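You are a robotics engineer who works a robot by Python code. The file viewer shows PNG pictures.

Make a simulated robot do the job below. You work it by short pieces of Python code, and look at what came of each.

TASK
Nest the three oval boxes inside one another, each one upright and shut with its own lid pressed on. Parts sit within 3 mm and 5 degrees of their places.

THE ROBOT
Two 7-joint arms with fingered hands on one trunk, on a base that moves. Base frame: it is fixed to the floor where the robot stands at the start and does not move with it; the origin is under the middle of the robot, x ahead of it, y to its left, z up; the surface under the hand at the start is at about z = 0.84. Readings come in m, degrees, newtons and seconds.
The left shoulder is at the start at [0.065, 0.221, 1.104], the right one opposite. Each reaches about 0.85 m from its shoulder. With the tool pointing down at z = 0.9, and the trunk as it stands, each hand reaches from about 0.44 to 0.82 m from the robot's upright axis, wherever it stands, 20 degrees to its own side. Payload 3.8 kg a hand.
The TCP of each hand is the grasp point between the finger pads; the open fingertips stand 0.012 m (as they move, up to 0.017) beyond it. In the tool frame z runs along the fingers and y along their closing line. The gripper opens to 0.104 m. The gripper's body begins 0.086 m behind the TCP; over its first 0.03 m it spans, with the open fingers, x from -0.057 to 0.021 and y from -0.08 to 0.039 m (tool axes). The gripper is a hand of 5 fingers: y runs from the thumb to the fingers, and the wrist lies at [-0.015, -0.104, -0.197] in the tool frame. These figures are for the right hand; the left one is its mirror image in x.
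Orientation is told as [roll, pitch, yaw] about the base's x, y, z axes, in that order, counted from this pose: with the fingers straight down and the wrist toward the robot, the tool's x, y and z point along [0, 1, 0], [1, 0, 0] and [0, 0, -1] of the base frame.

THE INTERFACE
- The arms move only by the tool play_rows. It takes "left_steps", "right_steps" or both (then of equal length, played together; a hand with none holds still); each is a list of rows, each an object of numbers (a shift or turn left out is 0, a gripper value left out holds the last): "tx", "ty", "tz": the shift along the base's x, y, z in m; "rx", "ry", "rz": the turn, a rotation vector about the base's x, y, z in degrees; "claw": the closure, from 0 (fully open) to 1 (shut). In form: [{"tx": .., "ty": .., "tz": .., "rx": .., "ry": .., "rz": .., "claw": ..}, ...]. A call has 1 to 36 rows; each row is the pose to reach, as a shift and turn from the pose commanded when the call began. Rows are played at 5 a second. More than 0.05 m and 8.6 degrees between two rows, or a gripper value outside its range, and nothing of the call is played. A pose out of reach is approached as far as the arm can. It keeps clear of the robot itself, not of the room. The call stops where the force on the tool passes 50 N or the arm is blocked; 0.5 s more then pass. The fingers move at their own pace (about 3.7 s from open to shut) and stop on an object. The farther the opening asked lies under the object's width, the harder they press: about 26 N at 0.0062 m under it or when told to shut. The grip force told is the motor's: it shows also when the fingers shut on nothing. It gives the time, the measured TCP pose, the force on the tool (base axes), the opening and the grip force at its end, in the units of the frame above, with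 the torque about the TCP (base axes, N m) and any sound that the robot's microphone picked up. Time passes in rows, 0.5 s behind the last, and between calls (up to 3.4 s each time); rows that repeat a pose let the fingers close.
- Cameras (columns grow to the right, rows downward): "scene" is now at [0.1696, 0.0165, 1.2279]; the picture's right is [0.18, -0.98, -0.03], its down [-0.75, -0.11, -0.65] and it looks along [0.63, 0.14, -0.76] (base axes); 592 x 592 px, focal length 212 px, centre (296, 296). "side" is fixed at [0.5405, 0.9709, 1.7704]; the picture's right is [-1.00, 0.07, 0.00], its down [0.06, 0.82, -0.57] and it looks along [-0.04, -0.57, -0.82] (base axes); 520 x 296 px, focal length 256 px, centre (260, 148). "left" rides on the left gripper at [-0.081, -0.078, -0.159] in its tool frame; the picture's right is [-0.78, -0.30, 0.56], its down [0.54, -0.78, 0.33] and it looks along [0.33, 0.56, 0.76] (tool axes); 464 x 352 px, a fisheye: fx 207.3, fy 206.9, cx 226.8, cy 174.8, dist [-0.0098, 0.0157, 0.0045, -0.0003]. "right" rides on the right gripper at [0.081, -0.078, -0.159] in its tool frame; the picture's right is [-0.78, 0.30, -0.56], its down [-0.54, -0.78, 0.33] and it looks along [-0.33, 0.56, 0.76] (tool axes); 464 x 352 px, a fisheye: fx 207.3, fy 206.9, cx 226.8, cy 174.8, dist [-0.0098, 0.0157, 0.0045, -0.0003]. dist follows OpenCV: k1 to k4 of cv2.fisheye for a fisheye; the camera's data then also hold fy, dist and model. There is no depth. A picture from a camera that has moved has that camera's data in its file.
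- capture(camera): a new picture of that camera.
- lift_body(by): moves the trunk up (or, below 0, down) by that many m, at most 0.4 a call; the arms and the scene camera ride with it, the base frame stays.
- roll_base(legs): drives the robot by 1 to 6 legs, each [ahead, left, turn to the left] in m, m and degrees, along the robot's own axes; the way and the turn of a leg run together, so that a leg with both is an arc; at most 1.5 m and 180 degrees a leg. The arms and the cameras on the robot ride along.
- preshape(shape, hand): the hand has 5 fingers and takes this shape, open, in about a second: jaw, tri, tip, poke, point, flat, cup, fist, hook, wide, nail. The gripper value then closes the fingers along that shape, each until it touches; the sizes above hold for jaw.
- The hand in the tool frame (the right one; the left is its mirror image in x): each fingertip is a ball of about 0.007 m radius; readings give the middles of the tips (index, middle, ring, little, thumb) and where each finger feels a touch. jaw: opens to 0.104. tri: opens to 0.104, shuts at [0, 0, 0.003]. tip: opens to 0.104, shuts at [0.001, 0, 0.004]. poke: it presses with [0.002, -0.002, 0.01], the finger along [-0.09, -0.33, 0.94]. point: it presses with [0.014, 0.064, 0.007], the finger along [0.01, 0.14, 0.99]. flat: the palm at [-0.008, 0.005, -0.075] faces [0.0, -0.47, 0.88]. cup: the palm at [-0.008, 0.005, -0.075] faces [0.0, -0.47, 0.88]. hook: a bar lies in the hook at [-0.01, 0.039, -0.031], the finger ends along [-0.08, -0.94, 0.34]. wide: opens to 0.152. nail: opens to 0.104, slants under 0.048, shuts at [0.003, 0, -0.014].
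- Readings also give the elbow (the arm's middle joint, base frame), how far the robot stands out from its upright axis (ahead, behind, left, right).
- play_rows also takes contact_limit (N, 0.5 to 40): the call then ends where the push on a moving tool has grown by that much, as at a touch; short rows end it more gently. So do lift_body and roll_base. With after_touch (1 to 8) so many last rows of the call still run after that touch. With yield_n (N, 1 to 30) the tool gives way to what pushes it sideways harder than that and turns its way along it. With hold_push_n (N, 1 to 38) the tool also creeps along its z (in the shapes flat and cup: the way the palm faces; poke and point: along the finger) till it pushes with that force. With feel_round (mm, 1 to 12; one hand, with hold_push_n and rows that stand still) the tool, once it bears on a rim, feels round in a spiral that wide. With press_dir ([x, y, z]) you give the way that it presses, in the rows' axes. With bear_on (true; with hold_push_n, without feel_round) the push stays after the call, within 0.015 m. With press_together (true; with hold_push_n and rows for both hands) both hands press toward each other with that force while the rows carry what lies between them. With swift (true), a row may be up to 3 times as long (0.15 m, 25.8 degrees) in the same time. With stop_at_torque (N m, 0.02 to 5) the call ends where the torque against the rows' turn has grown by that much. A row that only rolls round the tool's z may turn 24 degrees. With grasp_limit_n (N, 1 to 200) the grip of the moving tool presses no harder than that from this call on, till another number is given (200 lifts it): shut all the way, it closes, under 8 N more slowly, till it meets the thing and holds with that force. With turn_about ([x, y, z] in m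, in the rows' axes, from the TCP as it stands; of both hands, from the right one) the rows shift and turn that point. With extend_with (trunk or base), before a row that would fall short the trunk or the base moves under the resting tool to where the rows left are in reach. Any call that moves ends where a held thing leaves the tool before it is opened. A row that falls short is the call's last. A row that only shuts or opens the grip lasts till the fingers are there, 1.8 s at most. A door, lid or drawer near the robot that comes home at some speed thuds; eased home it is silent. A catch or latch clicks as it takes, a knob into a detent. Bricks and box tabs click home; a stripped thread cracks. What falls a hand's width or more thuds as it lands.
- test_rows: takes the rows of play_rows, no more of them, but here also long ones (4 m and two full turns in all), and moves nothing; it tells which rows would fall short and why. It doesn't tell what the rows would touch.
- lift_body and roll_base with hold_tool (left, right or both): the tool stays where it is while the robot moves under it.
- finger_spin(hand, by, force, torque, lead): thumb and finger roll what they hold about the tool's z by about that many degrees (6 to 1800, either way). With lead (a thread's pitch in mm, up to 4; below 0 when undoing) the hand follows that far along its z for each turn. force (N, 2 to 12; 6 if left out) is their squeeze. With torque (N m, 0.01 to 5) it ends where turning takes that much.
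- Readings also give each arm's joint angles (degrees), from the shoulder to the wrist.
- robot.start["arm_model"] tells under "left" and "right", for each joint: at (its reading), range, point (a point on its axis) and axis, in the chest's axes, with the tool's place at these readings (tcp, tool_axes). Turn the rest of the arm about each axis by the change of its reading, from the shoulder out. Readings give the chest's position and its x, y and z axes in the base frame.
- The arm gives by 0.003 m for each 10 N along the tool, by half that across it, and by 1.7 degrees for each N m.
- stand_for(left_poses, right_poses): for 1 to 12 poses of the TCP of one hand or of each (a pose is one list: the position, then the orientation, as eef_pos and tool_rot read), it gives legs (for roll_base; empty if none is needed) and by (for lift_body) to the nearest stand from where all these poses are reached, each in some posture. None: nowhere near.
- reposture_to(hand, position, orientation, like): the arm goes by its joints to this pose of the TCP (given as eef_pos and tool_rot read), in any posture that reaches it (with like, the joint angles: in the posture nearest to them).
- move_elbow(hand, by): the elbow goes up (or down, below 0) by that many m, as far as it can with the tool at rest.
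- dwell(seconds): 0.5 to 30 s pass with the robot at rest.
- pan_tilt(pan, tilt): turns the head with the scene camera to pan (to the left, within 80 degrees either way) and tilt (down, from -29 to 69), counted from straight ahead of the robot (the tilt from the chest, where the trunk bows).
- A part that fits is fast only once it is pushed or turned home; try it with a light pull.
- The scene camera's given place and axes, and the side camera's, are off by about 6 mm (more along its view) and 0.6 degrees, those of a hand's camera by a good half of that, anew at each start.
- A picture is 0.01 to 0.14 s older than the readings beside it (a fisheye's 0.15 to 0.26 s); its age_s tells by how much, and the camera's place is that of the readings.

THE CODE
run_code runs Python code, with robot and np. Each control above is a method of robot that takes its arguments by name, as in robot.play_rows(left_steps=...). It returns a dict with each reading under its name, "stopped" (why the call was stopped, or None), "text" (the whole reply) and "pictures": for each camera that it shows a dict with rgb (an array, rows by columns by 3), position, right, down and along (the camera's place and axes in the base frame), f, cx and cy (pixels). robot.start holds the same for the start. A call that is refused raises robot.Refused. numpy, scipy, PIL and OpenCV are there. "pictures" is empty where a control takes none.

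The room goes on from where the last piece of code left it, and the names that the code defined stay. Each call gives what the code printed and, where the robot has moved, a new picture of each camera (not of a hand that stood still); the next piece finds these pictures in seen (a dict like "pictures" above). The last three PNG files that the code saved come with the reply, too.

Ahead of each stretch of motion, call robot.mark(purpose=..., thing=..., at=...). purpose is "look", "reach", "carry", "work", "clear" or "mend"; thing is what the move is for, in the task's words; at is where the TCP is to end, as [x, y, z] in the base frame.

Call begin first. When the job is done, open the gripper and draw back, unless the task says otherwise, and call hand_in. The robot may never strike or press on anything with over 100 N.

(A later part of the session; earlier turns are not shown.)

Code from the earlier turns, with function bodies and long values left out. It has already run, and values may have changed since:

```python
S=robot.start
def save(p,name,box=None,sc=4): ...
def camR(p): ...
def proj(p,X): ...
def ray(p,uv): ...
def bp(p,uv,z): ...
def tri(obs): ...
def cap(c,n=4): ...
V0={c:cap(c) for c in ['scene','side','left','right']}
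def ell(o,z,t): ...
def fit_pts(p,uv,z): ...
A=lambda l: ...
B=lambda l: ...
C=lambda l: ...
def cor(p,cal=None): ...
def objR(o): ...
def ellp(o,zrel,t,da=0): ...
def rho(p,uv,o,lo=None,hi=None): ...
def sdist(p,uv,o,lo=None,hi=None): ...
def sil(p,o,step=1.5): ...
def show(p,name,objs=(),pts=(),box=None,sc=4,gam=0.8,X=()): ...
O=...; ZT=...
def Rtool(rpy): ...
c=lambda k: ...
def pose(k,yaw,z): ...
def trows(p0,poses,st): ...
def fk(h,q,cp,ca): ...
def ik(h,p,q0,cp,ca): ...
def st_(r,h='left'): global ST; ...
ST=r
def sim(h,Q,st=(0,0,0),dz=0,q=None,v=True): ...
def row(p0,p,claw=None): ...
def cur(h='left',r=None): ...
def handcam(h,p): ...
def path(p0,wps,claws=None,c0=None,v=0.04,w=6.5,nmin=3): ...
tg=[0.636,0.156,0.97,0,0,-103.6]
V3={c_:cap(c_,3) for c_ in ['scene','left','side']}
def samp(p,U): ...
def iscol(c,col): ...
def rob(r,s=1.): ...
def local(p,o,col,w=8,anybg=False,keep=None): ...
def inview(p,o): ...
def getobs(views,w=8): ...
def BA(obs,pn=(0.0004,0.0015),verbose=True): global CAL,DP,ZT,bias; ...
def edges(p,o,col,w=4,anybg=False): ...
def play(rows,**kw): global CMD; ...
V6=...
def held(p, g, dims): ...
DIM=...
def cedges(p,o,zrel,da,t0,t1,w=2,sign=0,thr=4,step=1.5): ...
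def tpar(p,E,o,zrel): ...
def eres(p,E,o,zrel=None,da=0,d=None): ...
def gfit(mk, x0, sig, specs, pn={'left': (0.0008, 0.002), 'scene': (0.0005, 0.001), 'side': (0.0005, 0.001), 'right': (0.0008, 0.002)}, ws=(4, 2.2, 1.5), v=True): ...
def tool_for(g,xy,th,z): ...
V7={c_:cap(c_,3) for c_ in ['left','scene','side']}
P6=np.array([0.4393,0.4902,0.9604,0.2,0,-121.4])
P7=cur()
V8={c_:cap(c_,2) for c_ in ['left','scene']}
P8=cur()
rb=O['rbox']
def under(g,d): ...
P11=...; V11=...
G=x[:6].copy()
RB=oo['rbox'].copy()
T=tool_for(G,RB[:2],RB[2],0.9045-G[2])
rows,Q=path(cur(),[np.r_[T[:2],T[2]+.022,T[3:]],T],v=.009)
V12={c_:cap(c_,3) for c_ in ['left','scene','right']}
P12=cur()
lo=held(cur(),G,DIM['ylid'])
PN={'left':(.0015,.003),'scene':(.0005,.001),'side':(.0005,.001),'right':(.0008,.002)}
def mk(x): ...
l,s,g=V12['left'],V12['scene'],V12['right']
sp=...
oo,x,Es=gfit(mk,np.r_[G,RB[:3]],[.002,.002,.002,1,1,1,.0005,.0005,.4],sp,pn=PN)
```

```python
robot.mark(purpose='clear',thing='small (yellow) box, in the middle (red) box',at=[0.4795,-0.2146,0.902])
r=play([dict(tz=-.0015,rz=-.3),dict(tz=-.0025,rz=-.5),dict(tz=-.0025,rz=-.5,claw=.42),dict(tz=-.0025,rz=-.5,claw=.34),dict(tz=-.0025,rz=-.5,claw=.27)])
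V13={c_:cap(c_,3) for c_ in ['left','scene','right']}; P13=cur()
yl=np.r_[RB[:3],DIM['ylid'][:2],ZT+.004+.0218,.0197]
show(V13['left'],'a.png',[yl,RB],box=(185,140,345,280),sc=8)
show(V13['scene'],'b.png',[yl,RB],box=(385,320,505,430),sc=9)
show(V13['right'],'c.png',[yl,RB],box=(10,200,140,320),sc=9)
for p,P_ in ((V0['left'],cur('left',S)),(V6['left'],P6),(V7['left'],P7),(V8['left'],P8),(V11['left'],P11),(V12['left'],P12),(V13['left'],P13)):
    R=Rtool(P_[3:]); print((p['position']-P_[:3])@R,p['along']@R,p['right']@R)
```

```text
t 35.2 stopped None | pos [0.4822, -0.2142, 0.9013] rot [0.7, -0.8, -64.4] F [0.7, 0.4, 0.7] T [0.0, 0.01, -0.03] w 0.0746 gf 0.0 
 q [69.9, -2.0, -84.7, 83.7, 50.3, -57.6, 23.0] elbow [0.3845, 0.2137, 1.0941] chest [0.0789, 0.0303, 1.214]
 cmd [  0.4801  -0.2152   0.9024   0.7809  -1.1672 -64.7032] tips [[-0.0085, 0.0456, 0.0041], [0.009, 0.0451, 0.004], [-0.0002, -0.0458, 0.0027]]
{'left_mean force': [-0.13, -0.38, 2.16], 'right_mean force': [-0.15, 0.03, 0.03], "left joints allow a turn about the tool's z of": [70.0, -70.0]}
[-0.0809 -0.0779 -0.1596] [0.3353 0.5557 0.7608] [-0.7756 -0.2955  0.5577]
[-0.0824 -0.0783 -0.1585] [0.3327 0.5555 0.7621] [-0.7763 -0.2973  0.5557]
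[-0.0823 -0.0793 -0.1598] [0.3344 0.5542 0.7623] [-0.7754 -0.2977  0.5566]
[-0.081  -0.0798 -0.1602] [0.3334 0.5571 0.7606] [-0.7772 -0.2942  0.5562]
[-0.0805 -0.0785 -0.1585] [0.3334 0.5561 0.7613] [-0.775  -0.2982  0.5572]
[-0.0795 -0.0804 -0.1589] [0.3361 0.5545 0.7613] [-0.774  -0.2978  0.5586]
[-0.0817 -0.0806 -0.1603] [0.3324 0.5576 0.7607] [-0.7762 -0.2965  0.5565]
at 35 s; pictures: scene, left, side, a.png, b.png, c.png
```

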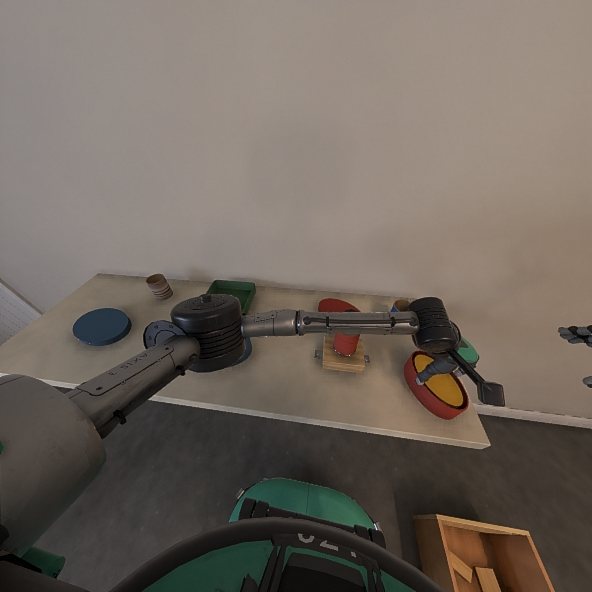

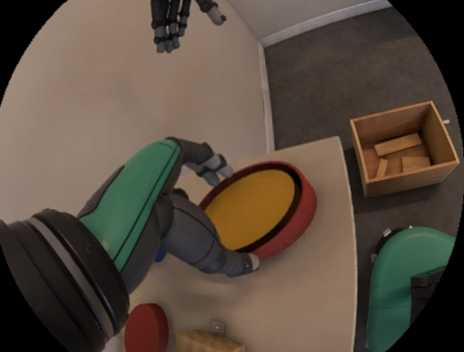

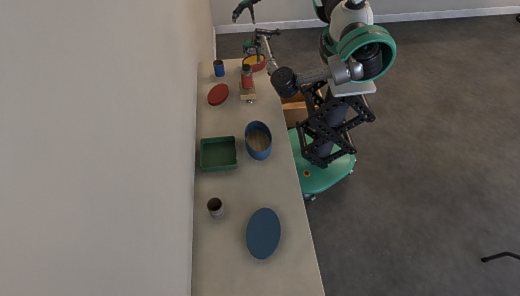

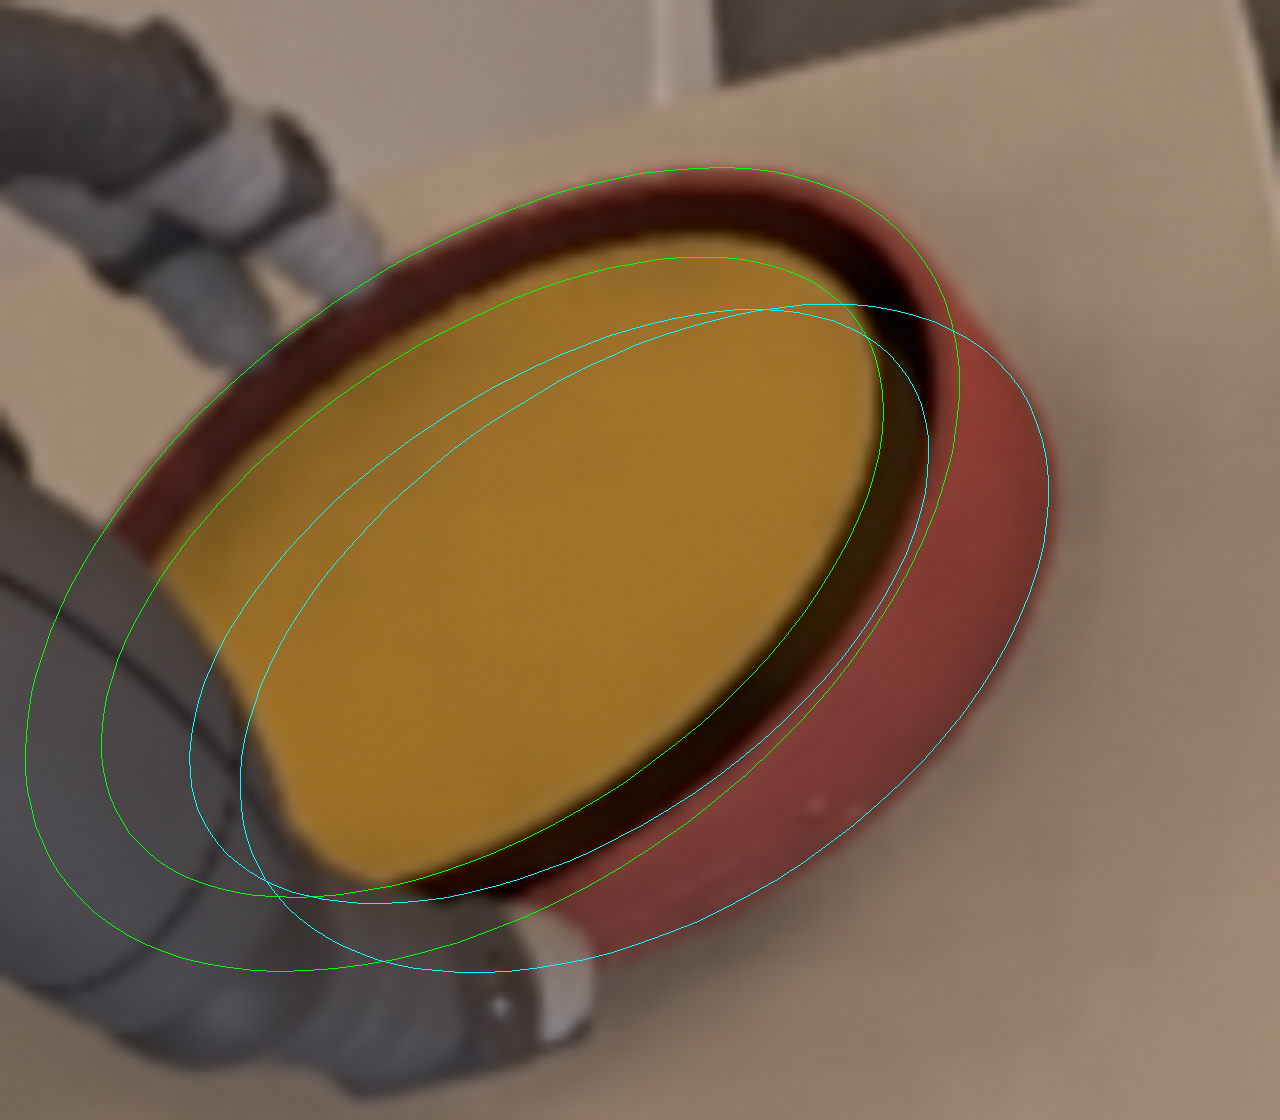

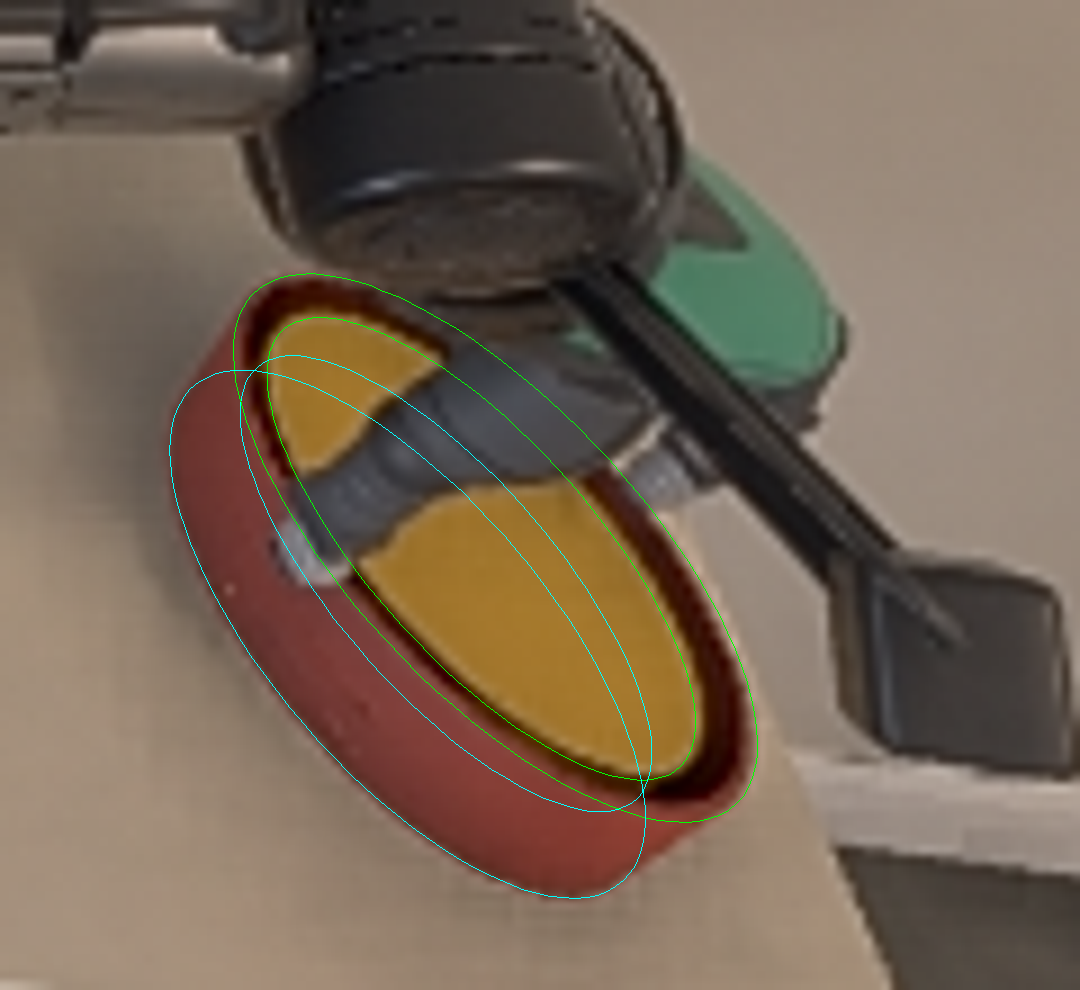

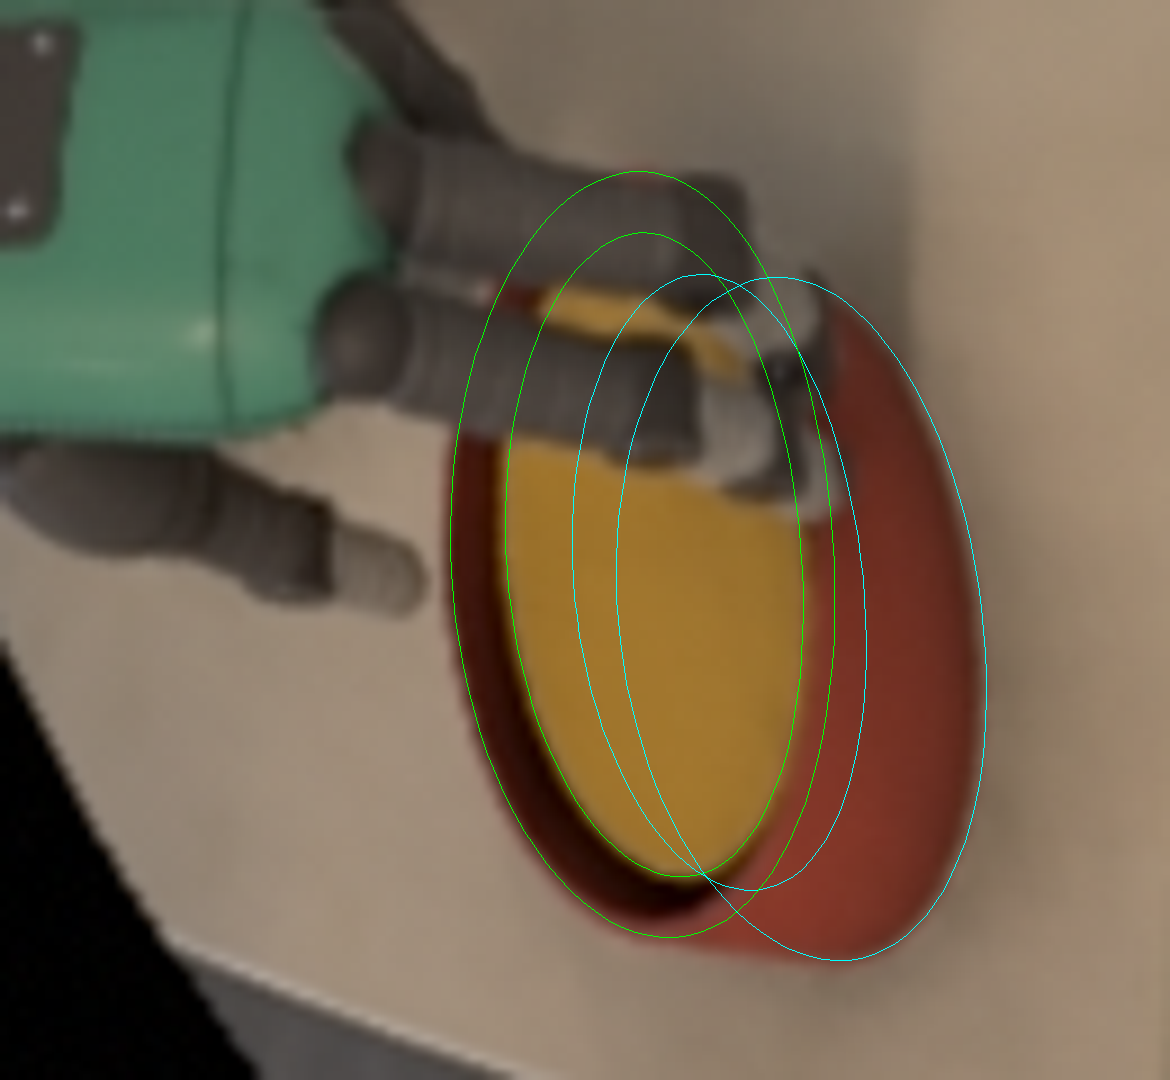

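```python
def mk(x):
    return {'ylid':np.r_[x[:3],np.array(DIM['ylid'][:2])+x[9],x[3],.0197,x[4:6]],'rbox':np.r_[x[6:9],DIM['rbox'][:2],ZT,DIM['rbox'][2]+x[10]],'wall':.003}
l,s,g=V13['left'],V13['scene'],V13['right']
sp=[(l,'ylid','top',75,305,-1),(l,'rbox','sil',105,250,0),(l,'rbox','sil',292,310,0),(l,'rbox','in',105,240,1),
(s,'ylid','top',110,265,-1),(s,'ylid','top',-40,50,-1),(s,'rbox','sil',0,220,0),(s,'rbox','in',130,200,1),
(g,'ylid','top',70,195,-1),(g,'rbox','sil',80,300,0),(g,'rbox','in',130,195,1)]
oo,x,Es=gfit(mk,np.r_[yl[:3],yl[5],0,0,RB[:3],0,0],[.003,.003,3,.003,2,2,.002,.002,1,.0005,.001],sp,pn=PN); print(oo)
RB=oo['rbox'].copy()
print('can top',tri([(c('scene'),(250+498/5,200+150/5)),(c('side'),(180+331/5,40+130/5)),(c('right'),(709/4,50+679/4)),(cor(V3['left']),(637/3,171/3))]))
show(V12['scene'],'a.png',box=(380,280,520,420),sc=7,X=[P12[:3]+Rtool(P12[3:])@v for v in ([-.081,-.078,-.159],[-.088,-.089,-.174],[.015,-.104,-.197],[.015,-.071,-.153])])
show(V3['scene'],'b.png',box=(200,180,330,310),sc=7,X=[np.array(tg[:3])+Rtool(tg[3:])@v for v in ([-.081,-.078,-.159],[-.088,-.089,-.174],[.015,-.104,-.197],[.015,-.071,-.153])])
show(V7['scene'],'c.png',box=(0,230,160,350),sc=7,X=[P7[:3]+Rtool(P7[3:])@v for v in ([-.081,-.078,-.159],[-.088,-.089,-.174],[.015,-.104,-.197],[.015,-.071,-.153])])
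```

```text
[('left', 'ylid', 'top', 131, 0.0, 0.13), ('left', 'rbox', 'sil', 94, 0.03, 0.25), ('left', 'rbox', 'sil', 13, -0.1, 0.05), ('left', 'rbox', 'in', 76, -0.03, 0.25), ('scene', 'ylid', 'top', 45, -0.02, 0.12), ('scene', 'ylid', 'top', 17, 0.02, 0.14), ('scene', 'rbox', 'sil', 74, -0.04, 0.13), ('scene', 'rbox', 'in', 19, -0.11, 0.21), ('right', 'ylid', 'top', 41, 0.04, 0.09), ('right', 'rbox', 'sil', 87, -0.05, 0.18), ('right', 'rbox', 'in', 18, 0.44, 0.61)]
x [ 0.4809 -0.2173 27.0212  0.8675 -0.2584 -0.259   0.4799 -0.2158 25.366   0.0004  0.0009] 
sd [0.0006 0.0007 0.5673 0.0006 0.6621 0.7509 0.0006 0.0006 0.2855 0.0003 0.0004]
cam [[ 0.0007  0.0008  0.0005 -0.002   0.004  -0.0013]
 [ 0.      0.     -0.0001  0.0001 -0.0002 -0.    ]
 [ 0.0001 -0.0002  0.0003 -0.0006  0.     -0.0001]]
{'ylid': array([ 0.4809, -0.2173, 27.0212,  0.0606,  0.0338,  0.8675,  0.0197, -0.2584, -0.259 ]), 'rbox': array([ 0.4799, -0.2158, 25.366 ,  0.0707,  0.0432,  0.8404,  0.0513]), 'wall': 0.003}
can top (array([ 0.5275, -0.013 ,  1.0071]), [array([-0. , -0.1]), array([0. , 0.3]), array([0.1, 0.3]), array([-0.6, -0.3])])
at 35 s; pictures: a.png, b.png, c.png
```

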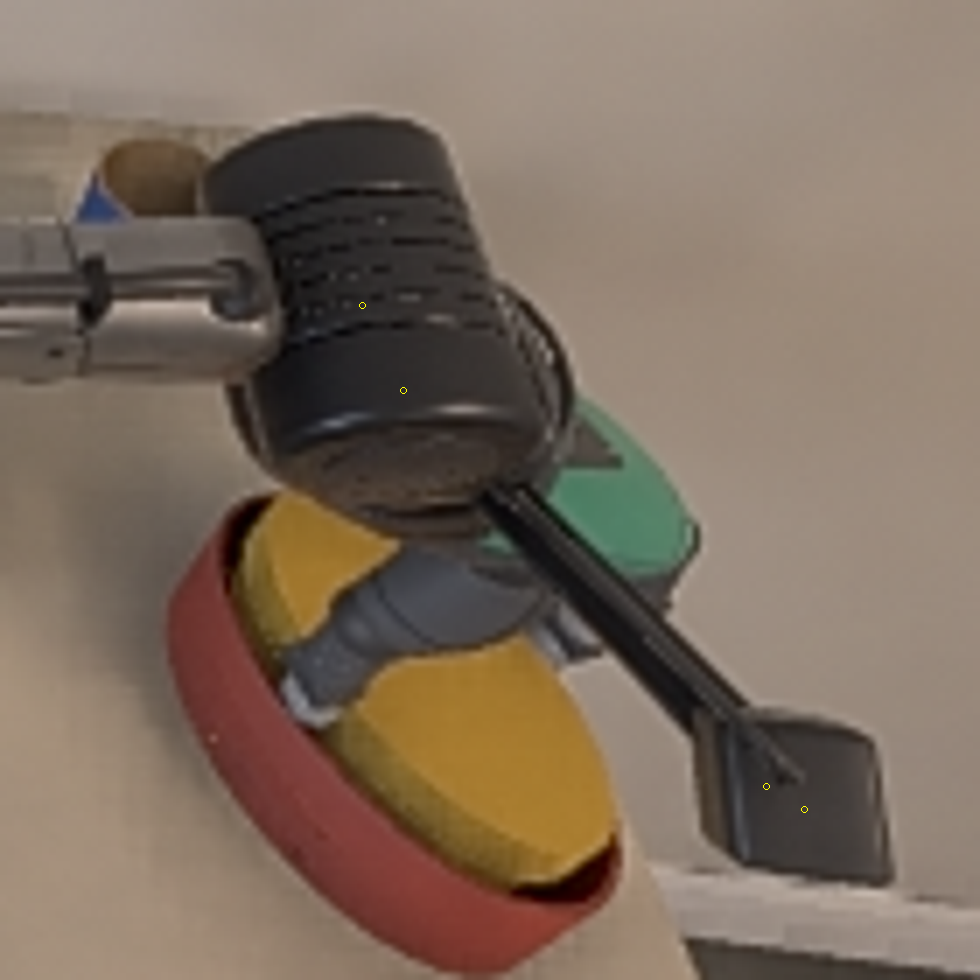

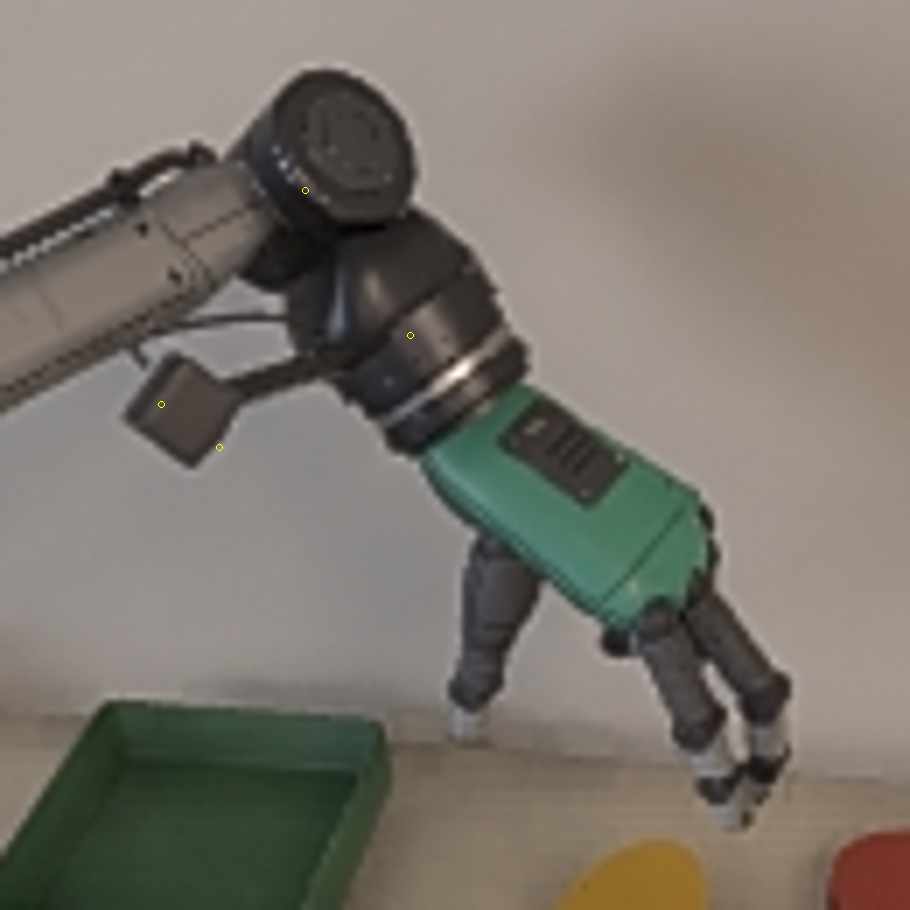

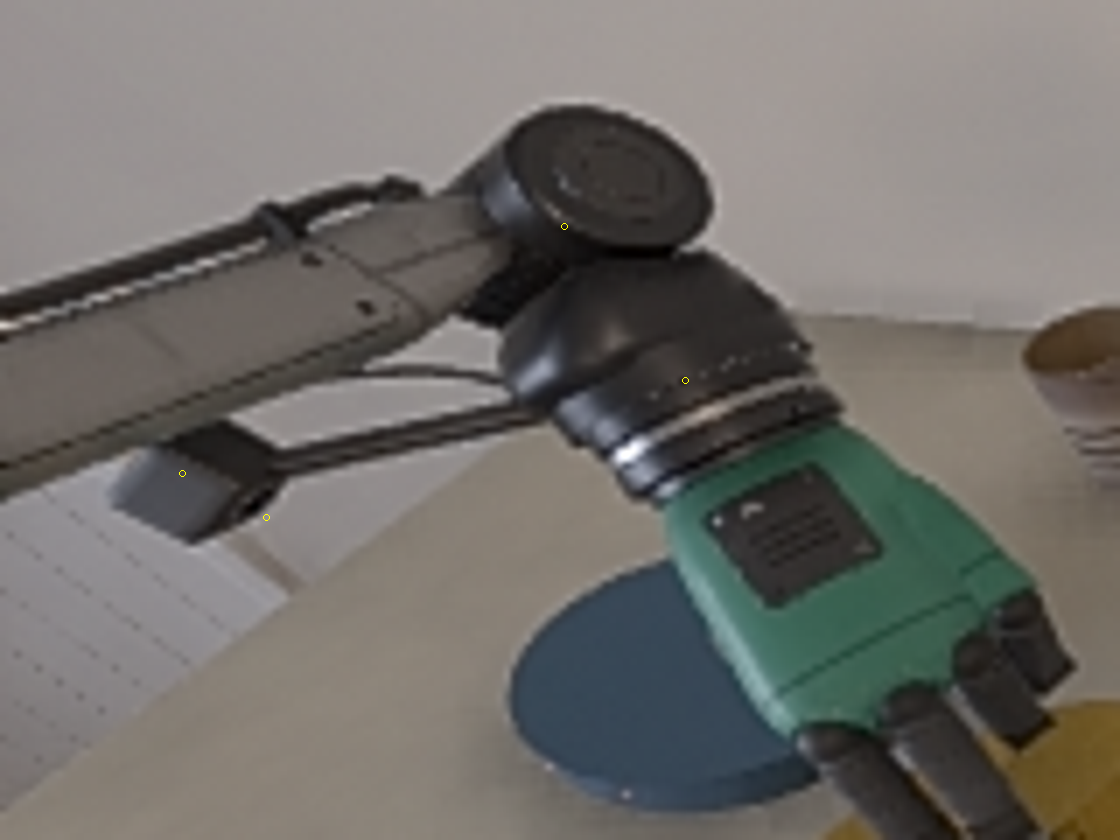

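```python
OBST={'cap':(.5275,-.013,.022,1.008),'can':(.5275,-.013,.031,.98),'block':(.528,-.013,.065,.878),'cup':(.668,-.172,.028,.918),'cup2':(.672,.611,.029,.919),'tray':(.665,.36,.1,.886),'bbox1':(.498,.285,.058,.905),'bbox2':(.495,.345,.058,.905)}
def hand_spheres(op=.06,lid=None,H=.0197):
    s=[(-.087,-.088,-.173,.023,'cam'),(-.05,-.083,-.168,.008,'stalk'),(.015,-.104,-.197,.055,'wrist'),(.015,-.075,-.158,.042,'wr2'),(.015,-.058,-.135,.04,'wr3')]
    s+=[(x_,y_,z_,.025,'palm') for x_ in(0,.033) for y_,z_ in((-.03,-.11),(-.005,-.09),(.015,-.07))]
    s+=[(0,-op,.003,.01,'thumb'),(0,-op+.003,-.025,.013,'thumb'),(0,-.045,-.06,.016,'thumb')]+[(x_,op+d,z_,.011,'fing') for x_ in(-.009,.009) for d,z_ in((0,.004),(.005,-.025))]
    if lid: s+=[(lid[0]*np.cos(t),lid[1]*np.sin(t),z_,.002,'held') for t in np.linspace(0,6.28,24) for z_ in(-.003,H-.003)]
    return s
def clear(Q,sph,skip=()):
    best={}; A_=np.array([s[:4] for s in sph]); q=np.array(ST['left_joint angles'])
    for p in Q:
        X=p[:3]+A_[:,:3]@Rtool(p[3:]).T; q,e=ik('left',np.array(p),q,np.array(ST['chest position']),ST['chest axes']); pts=fk('left',q,np.array(ST['chest position']),ST['chest axes'])[2]
        el=pts[3]-[0,0,.04]; F=np.linspace(pts[5],el,12); X=np.r_[X,F]; rr=np.r_[A_[:,3],np.linspace(.03,.045,12)]; nm=[s[4] for s in sph]+['forearm']*12
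        for k,(x_,y_,r_,top) in OBST.items():
            if k in skip: continue
            d=np.hypot(np.maximum(np.hypot(X[:,0]-x_,X[:,1]-y_)-r_,0),np.maximum(X[:,2]-top,0))-rr; i=d.argmin()
            if k not in best or d[i]<best[k][0]: best[k]=(round(float(d[i]),4),nm[i],np.round(p[:3],3).tolist())
    for k,v in best.items():
        if v[0]<.06: print(k,v)
rl=O['rlid']; CMD=cur()
T=np.array([rl[0],rl[1],.90,0,0,rl[2]-90])
rows,Q=path(CMD,[[.484,-.214,.935,.5,-.5,-64],[.60,-.15,.99,0,0,-45],[.672,-.02,.955,0,0,-28],T],claws=[.25,.1,0,0],c0=.27,v=.03)
print(Q); clear(Q,hand_spheres()); print(robot.test_rows(left_steps=rows)['text'])
T2=T.copy(); T2[2]=.858; clear([T2],hand_spheres())
```

```text
[[  0.4822  -0.2142   0.9013   0.7     -0.8    -64.4   ]
 [  0.4823  -0.2142   0.908    0.6633  -0.7406 -64.3835]
 [  0.4826  -0.2142   0.9171   0.6125  -0.6598 -64.3118]
 [  0.4833  -0.2141   0.9276   0.5499  -0.5663 -64.1597]
 [  0.4847  -0.2138   0.938    0.4778  -0.4734 -63.8679]
 [  0.4936  -0.2102   0.9493   0.3858  -0.3708 -62.4649]
 [  0.5119  -0.2021   0.9616   0.2763  -0.2587 -59.6298]
 [  0.5374  -0.1898   0.9736   0.1633  -0.1495 -55.6525]
 [  0.5656  -0.1745   0.9835   0.0661  -0.0593 -51.0925]
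 [  0.591   -0.1577   0.9893   0.0074  -0.0066 -46.7165]
 [  0.6092  -0.1396   0.9895   0.       0.     -43.092 ]
 [  0.6266  -0.1142   0.9863   0.       0.     -39.3076]
 [  0.6429  -0.0851   0.9807   0.       0.     -35.5739]
 [  0.6565  -0.0573   0.9733   0.       0.     -32.2842]
 [  0.6662  -0.0351   0.965    0.       0.     -29.7519]
 [  0.6715  -0.0214   0.9565   0.       0.     -28.1706]
 [  0.6737  -0.0143   0.9463   0.       0.     -27.3011]
 [  0.6752  -0.009    0.9331   0.       0.     -26.6415]
 [  0.6761  -0.0056   0.9198   0.       0.     -26.2277]
 [  0.6765  -0.004    0.9083   0.       0.     -26.0359]
 [  0.6766  -0.0036   0.9      0.       0.     -25.9923]]
cap (0.0442, 'thumb', [0.643, -0.085, 0.981])
can (0.0352, 'thumb', [0.643, -0.085, 0.981])
block (0.0309, 'thumb', [0.677, -0.004, 0.9])
cup (0.0511, 'fing', [0.643, -0.085, 0.981])
every row is in reach
left fingertips at the last pose, as now bent (base frame): [[0.713, -0.032, 0.897], [0.72, -0.015, 0.897], [0.68, 0.022, 0.957], [0.685, 0.033, 0.965], [0.634, 0.017, 0.898]]
cap (0.0088, 'cam', [0.677, -0.004, 0.858])
can (0.0296, 'cam', [0.677, -0.004, 0.858])
block (0.0256, 'thumb', [0.677, -0.004, 0.858])
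at 35 s; pictures: scene, side
```

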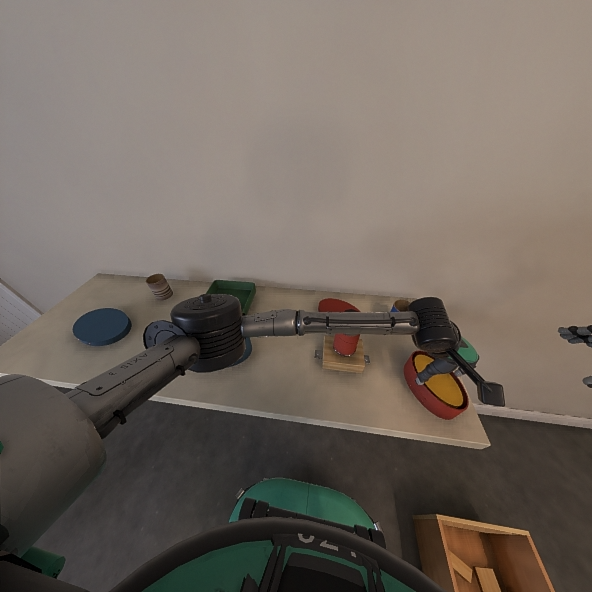

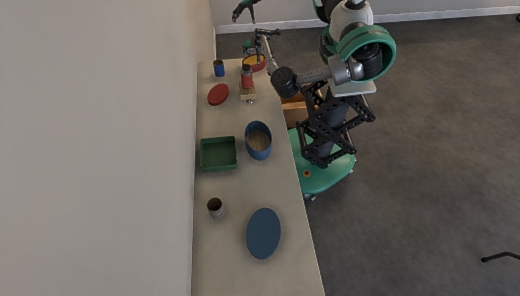

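```python
robot.mark(purpose='reach',thing='lid of the middle (red) box',at=[float(rl[0]),float(rl[1]),0.858])
T[2]=.888
rows,Q=path(CMD,[[.484,-.214,.935,.5,-.5,-64],[.60,-.15,.99,0,0,-45],[.672,-.02,.955,0,0,-28],T],claws=[.26,.1,0,0],c0=.27,v=.03)
r=play(rows)
V14={c_:cap(c_,3) for c_ in ['left','scene','right','side']}; P14=cur()
FT=cur()[:3]+np.array(ST['left_fingertips'])@Rtool(cur()[3:]).T
show(V14['left'],'a.png',[rl],box=(130,100,464,352),sc=4,X=FT)
show(V14['scene'],'b.png',[rl],box=(270,230,420,380),sc=7,X=FT)
show(V14['right'],'c.png',[rl],box=(0,100,160,320),sc=5,X=FT)
```

```text
t 40.0 stopped None | pos [0.6754, -0.004, 0.8874] rot [-0.1, -0.2, -26.1] F [-0.2, 0.3, -0.8] T [0.01, 0.0, -0.02] w 0.1035 gf 0.0 
 q [71.5, 18.3, -78.9, 76.8, 46.6, -56.9, 37.2] elbow [0.3844, 0.3151, 1.1069] chest [0.079, 0.0304, 1.2141]
 cmd [  0.6766  -0.0036   0.888    0.       0.     -25.9923] tips [[-0.0084, 0.0595, 0.0026], [0.0095, 0.0592, 0.0045], [0.0002, -0.0599, 0.0013]]
{"left joints allow a turn about the tool's z of": [70.0, -90.0]}
at 40 s; pictures: scene, left, side, a.png, b.png, c.png
```

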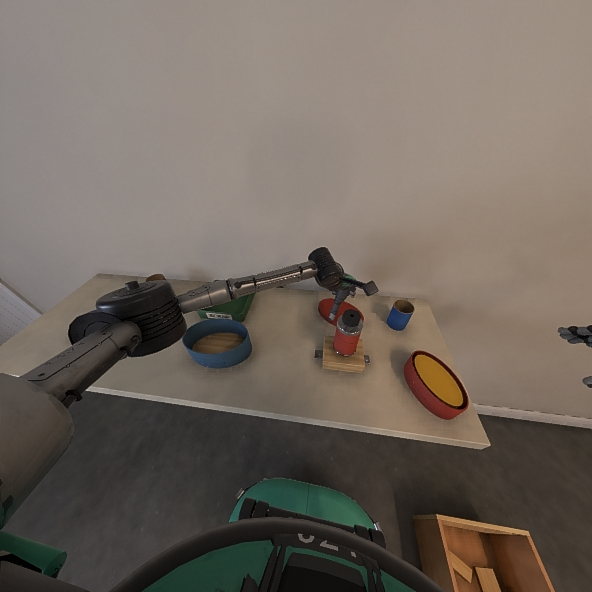

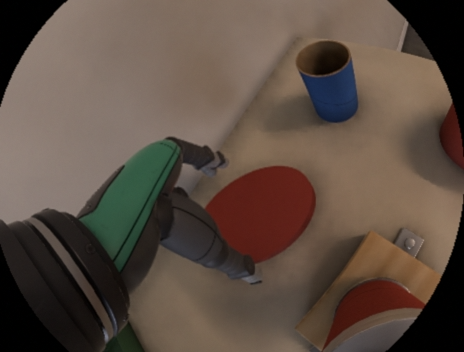

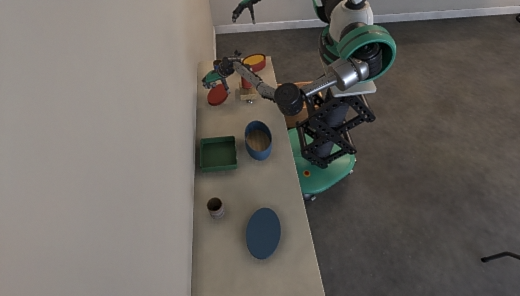

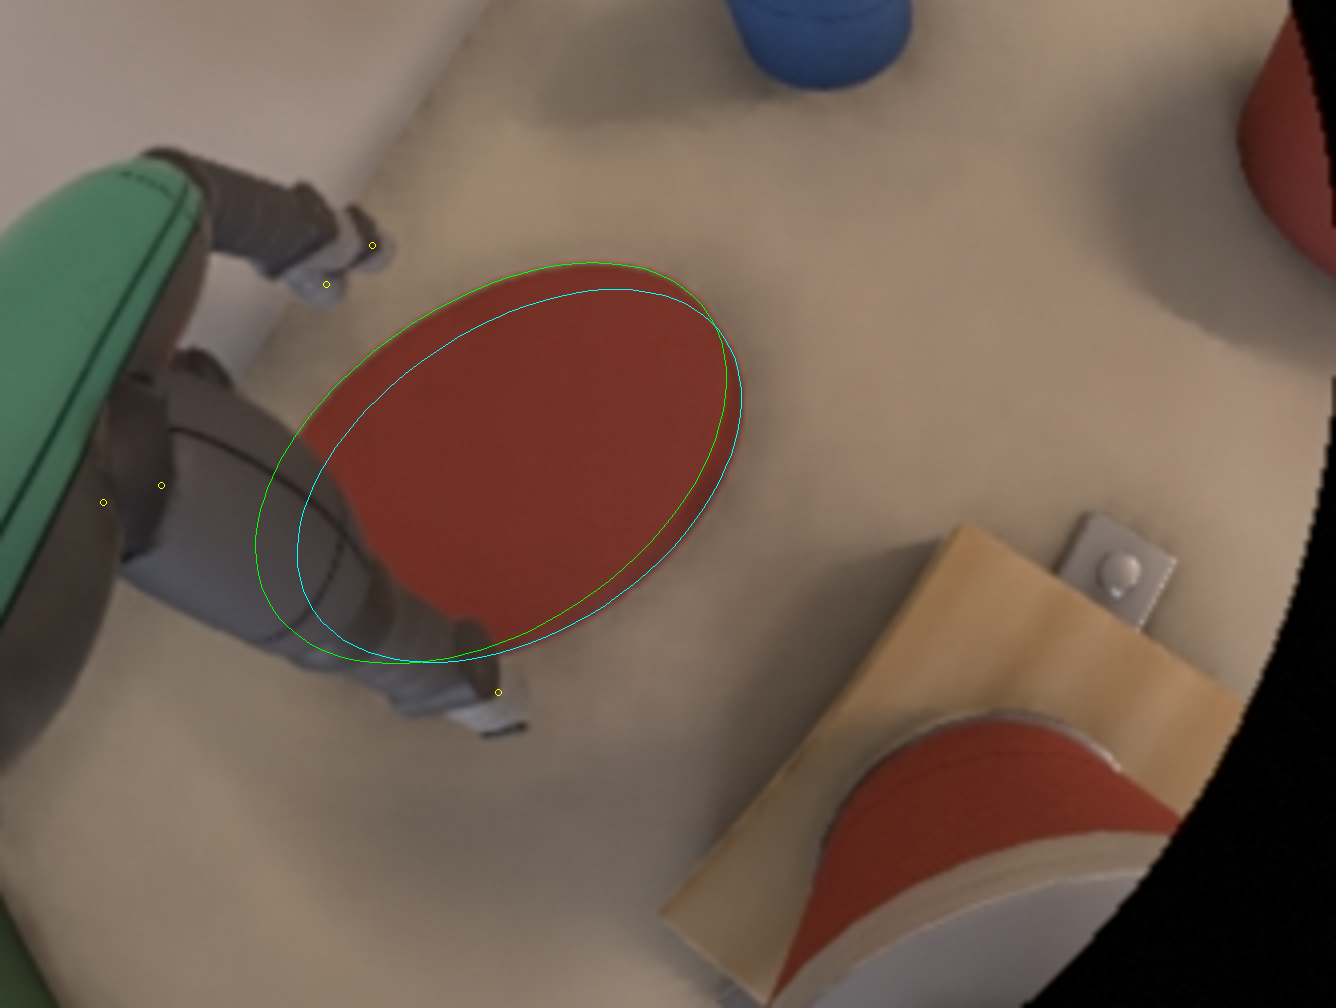

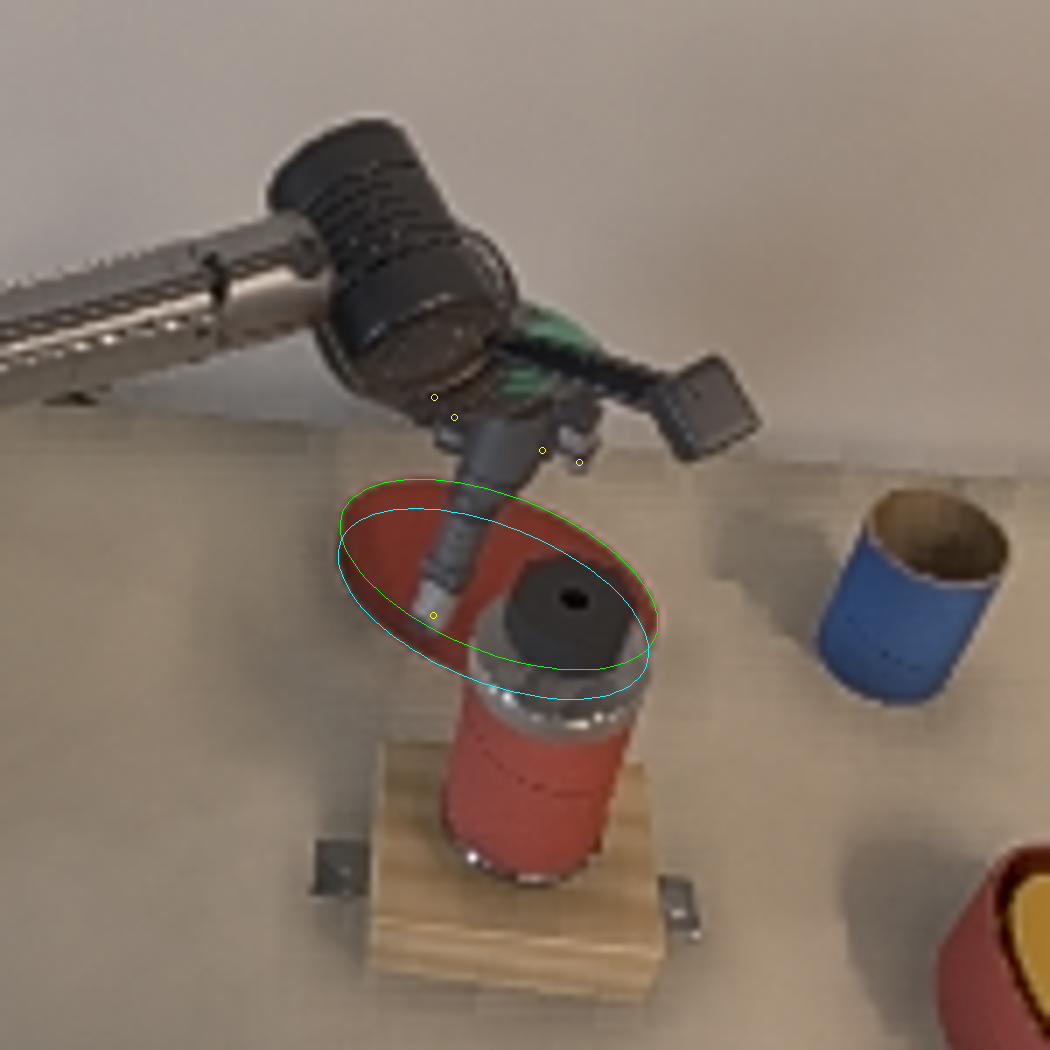

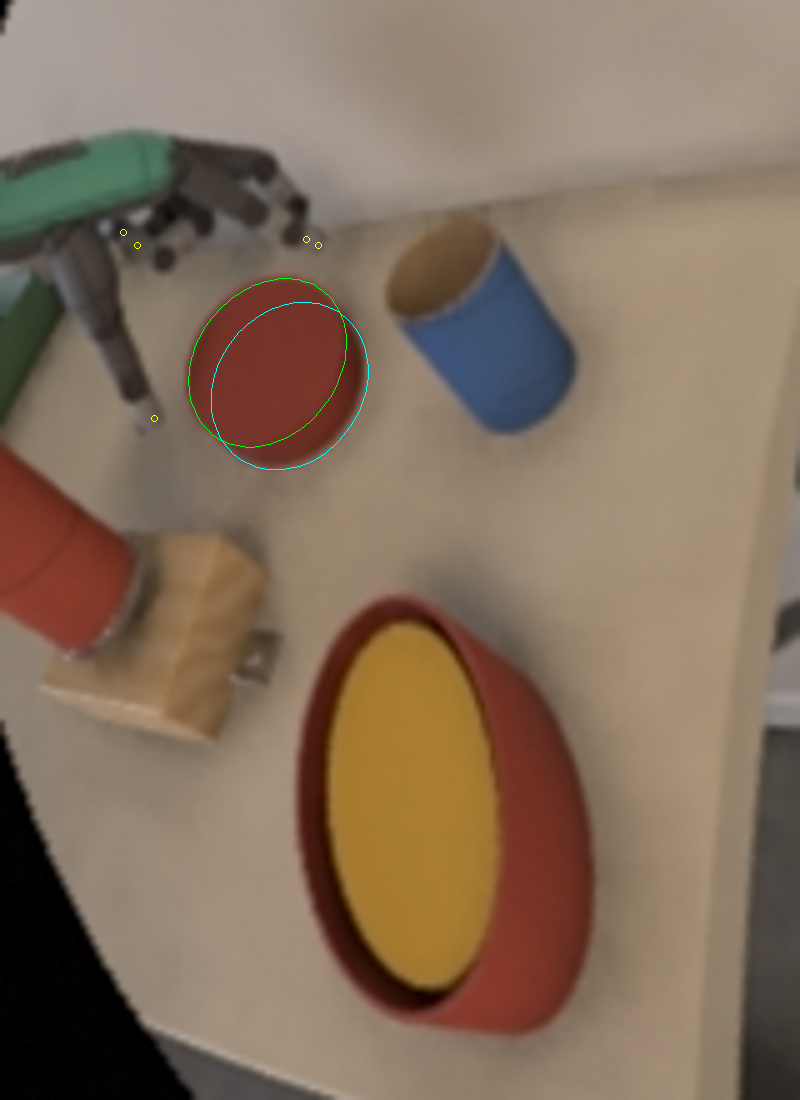

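```python
s,g,d=V14['scene'],V14['right'],V14['side']
sp_=[(s,'ylid','top',0,360,-1),(s,'rbox','sil',0,360,0),(s,'rbox','in',130,400,1),(g,'ylid','top',-10,195,-1),(g,'rbox','sil',0,360,0),(g,'rbox','in',130,195,1),(g,'rbox','in',-10,40,1)]+sp[:4]
oo,x,Es=gfit(mk,np.r_[yl[:3],yl[5],0,0,RB[:3],0,0],[.003,.003,3,.003,.5,.5,.002,.002,1,.0005,.001],sp_,pn=PN); print(oo); RB=oo['rbox'].copy()
rows=[dict(tz=-z) for z in (.004,.009,.014,.019,.024,.028,.0308)]
r=play(rows,contact_limit=3)
V15={c_:cap(c_,2) for c_ in ['left','scene']}
FT=cur()[:3]+np.array(ST['left_fingertips'])@Rtool(cur()[3:]).T
show(V15['left'],'a.png',[rl],box=(130,100,464,352),sc=4,X=FT)
show(V15['scene'],'b.png',[rl],box=(270,230,420,380),sc=6,X=FT)
```

```text
[('scene', 'ylid', 'top', 101, -0.02, 0.17), ('scene', 'rbox', 'sil', 84, -0.08, 0.25), ('scene', 'rbox', 'in', 77, 0.32, 0.31), ('right', 'ylid', 'top', 63, 0.08, 0.15), ('right', 'rbox', 'sil', 132, -0.1, 0.22), ('right', 'rbox', 'in', 18, 0.49, 0.51), ('right', 'rbox', 'in', 14, 1.04, 0.13), ('left', 'ylid', 'top', 132, 0.0, 0.14), ('left', 'rbox', 'sil', 94, 0.01, 0.27), ('left', 'rbox', 'sil', 13, -0.28, 0.05), ('left', 'rbox', 'in', 76, 0.01, 0.23)]
x [ 0.481  -0.2172 27.0437  0.8674 -0.0025 -0.1517  0.4798 -0.2157 25.1812  0.0005  0.0015] 
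sd [0.0006 0.0006 0.3415 0.0004 0.375  0.3437 0.0006 0.0006 0.2438 0.0002 0.0003]
cam [[ 0.0001  0.0001 -0.      0.0004 -0.0001 -0.0001]
 [-0.0001 -0.      0.0004  0.0001 -0.0001 -0.    ]
 [ 0.0004  0.0007 -0.0001 -0.0016  0.0034 -0.0015]]
{'ylid': array([ 0.481 , -0.2172, 27.0437,  0.0607,  0.0339,  0.8674,  0.0197, -0.0025, -0.1517]), 'rbox': array([ 0.4798, -0.2157, 25.1812,  0.0707,  0.0432,  0.8404,  0.0519]), 'wall': 0.003}
t 41.9 stopped None | pos [0.6757, -0.0027, 0.858] rot [-0.1, -0.2, -26.1] F [0.1, 0.6, 0.1] T [-0.01, 0.05, 0.0] w 0.1035 gf 0.1 
 q [69.6, 17.3, -80.9, 73.8, 45.1, -53.2, 37.8] elbow [0.3811, 0.3093, 1.0967] chest [0.0781, 0.031, 1.2156]
 cmd [  0.6766  -0.0036   0.8572   0.       0.     -25.9923] tips [[-0.0084, 0.0595, 0.0026], [0.0095, 0.0592, 0.0045], [0.0002, -0.0599, 0.0013]]
{"left joints allow a turn about the tool's z of": [70.0, -90.0]}
at 42 s; pictures: scene, left, side, a.png, b.png
```

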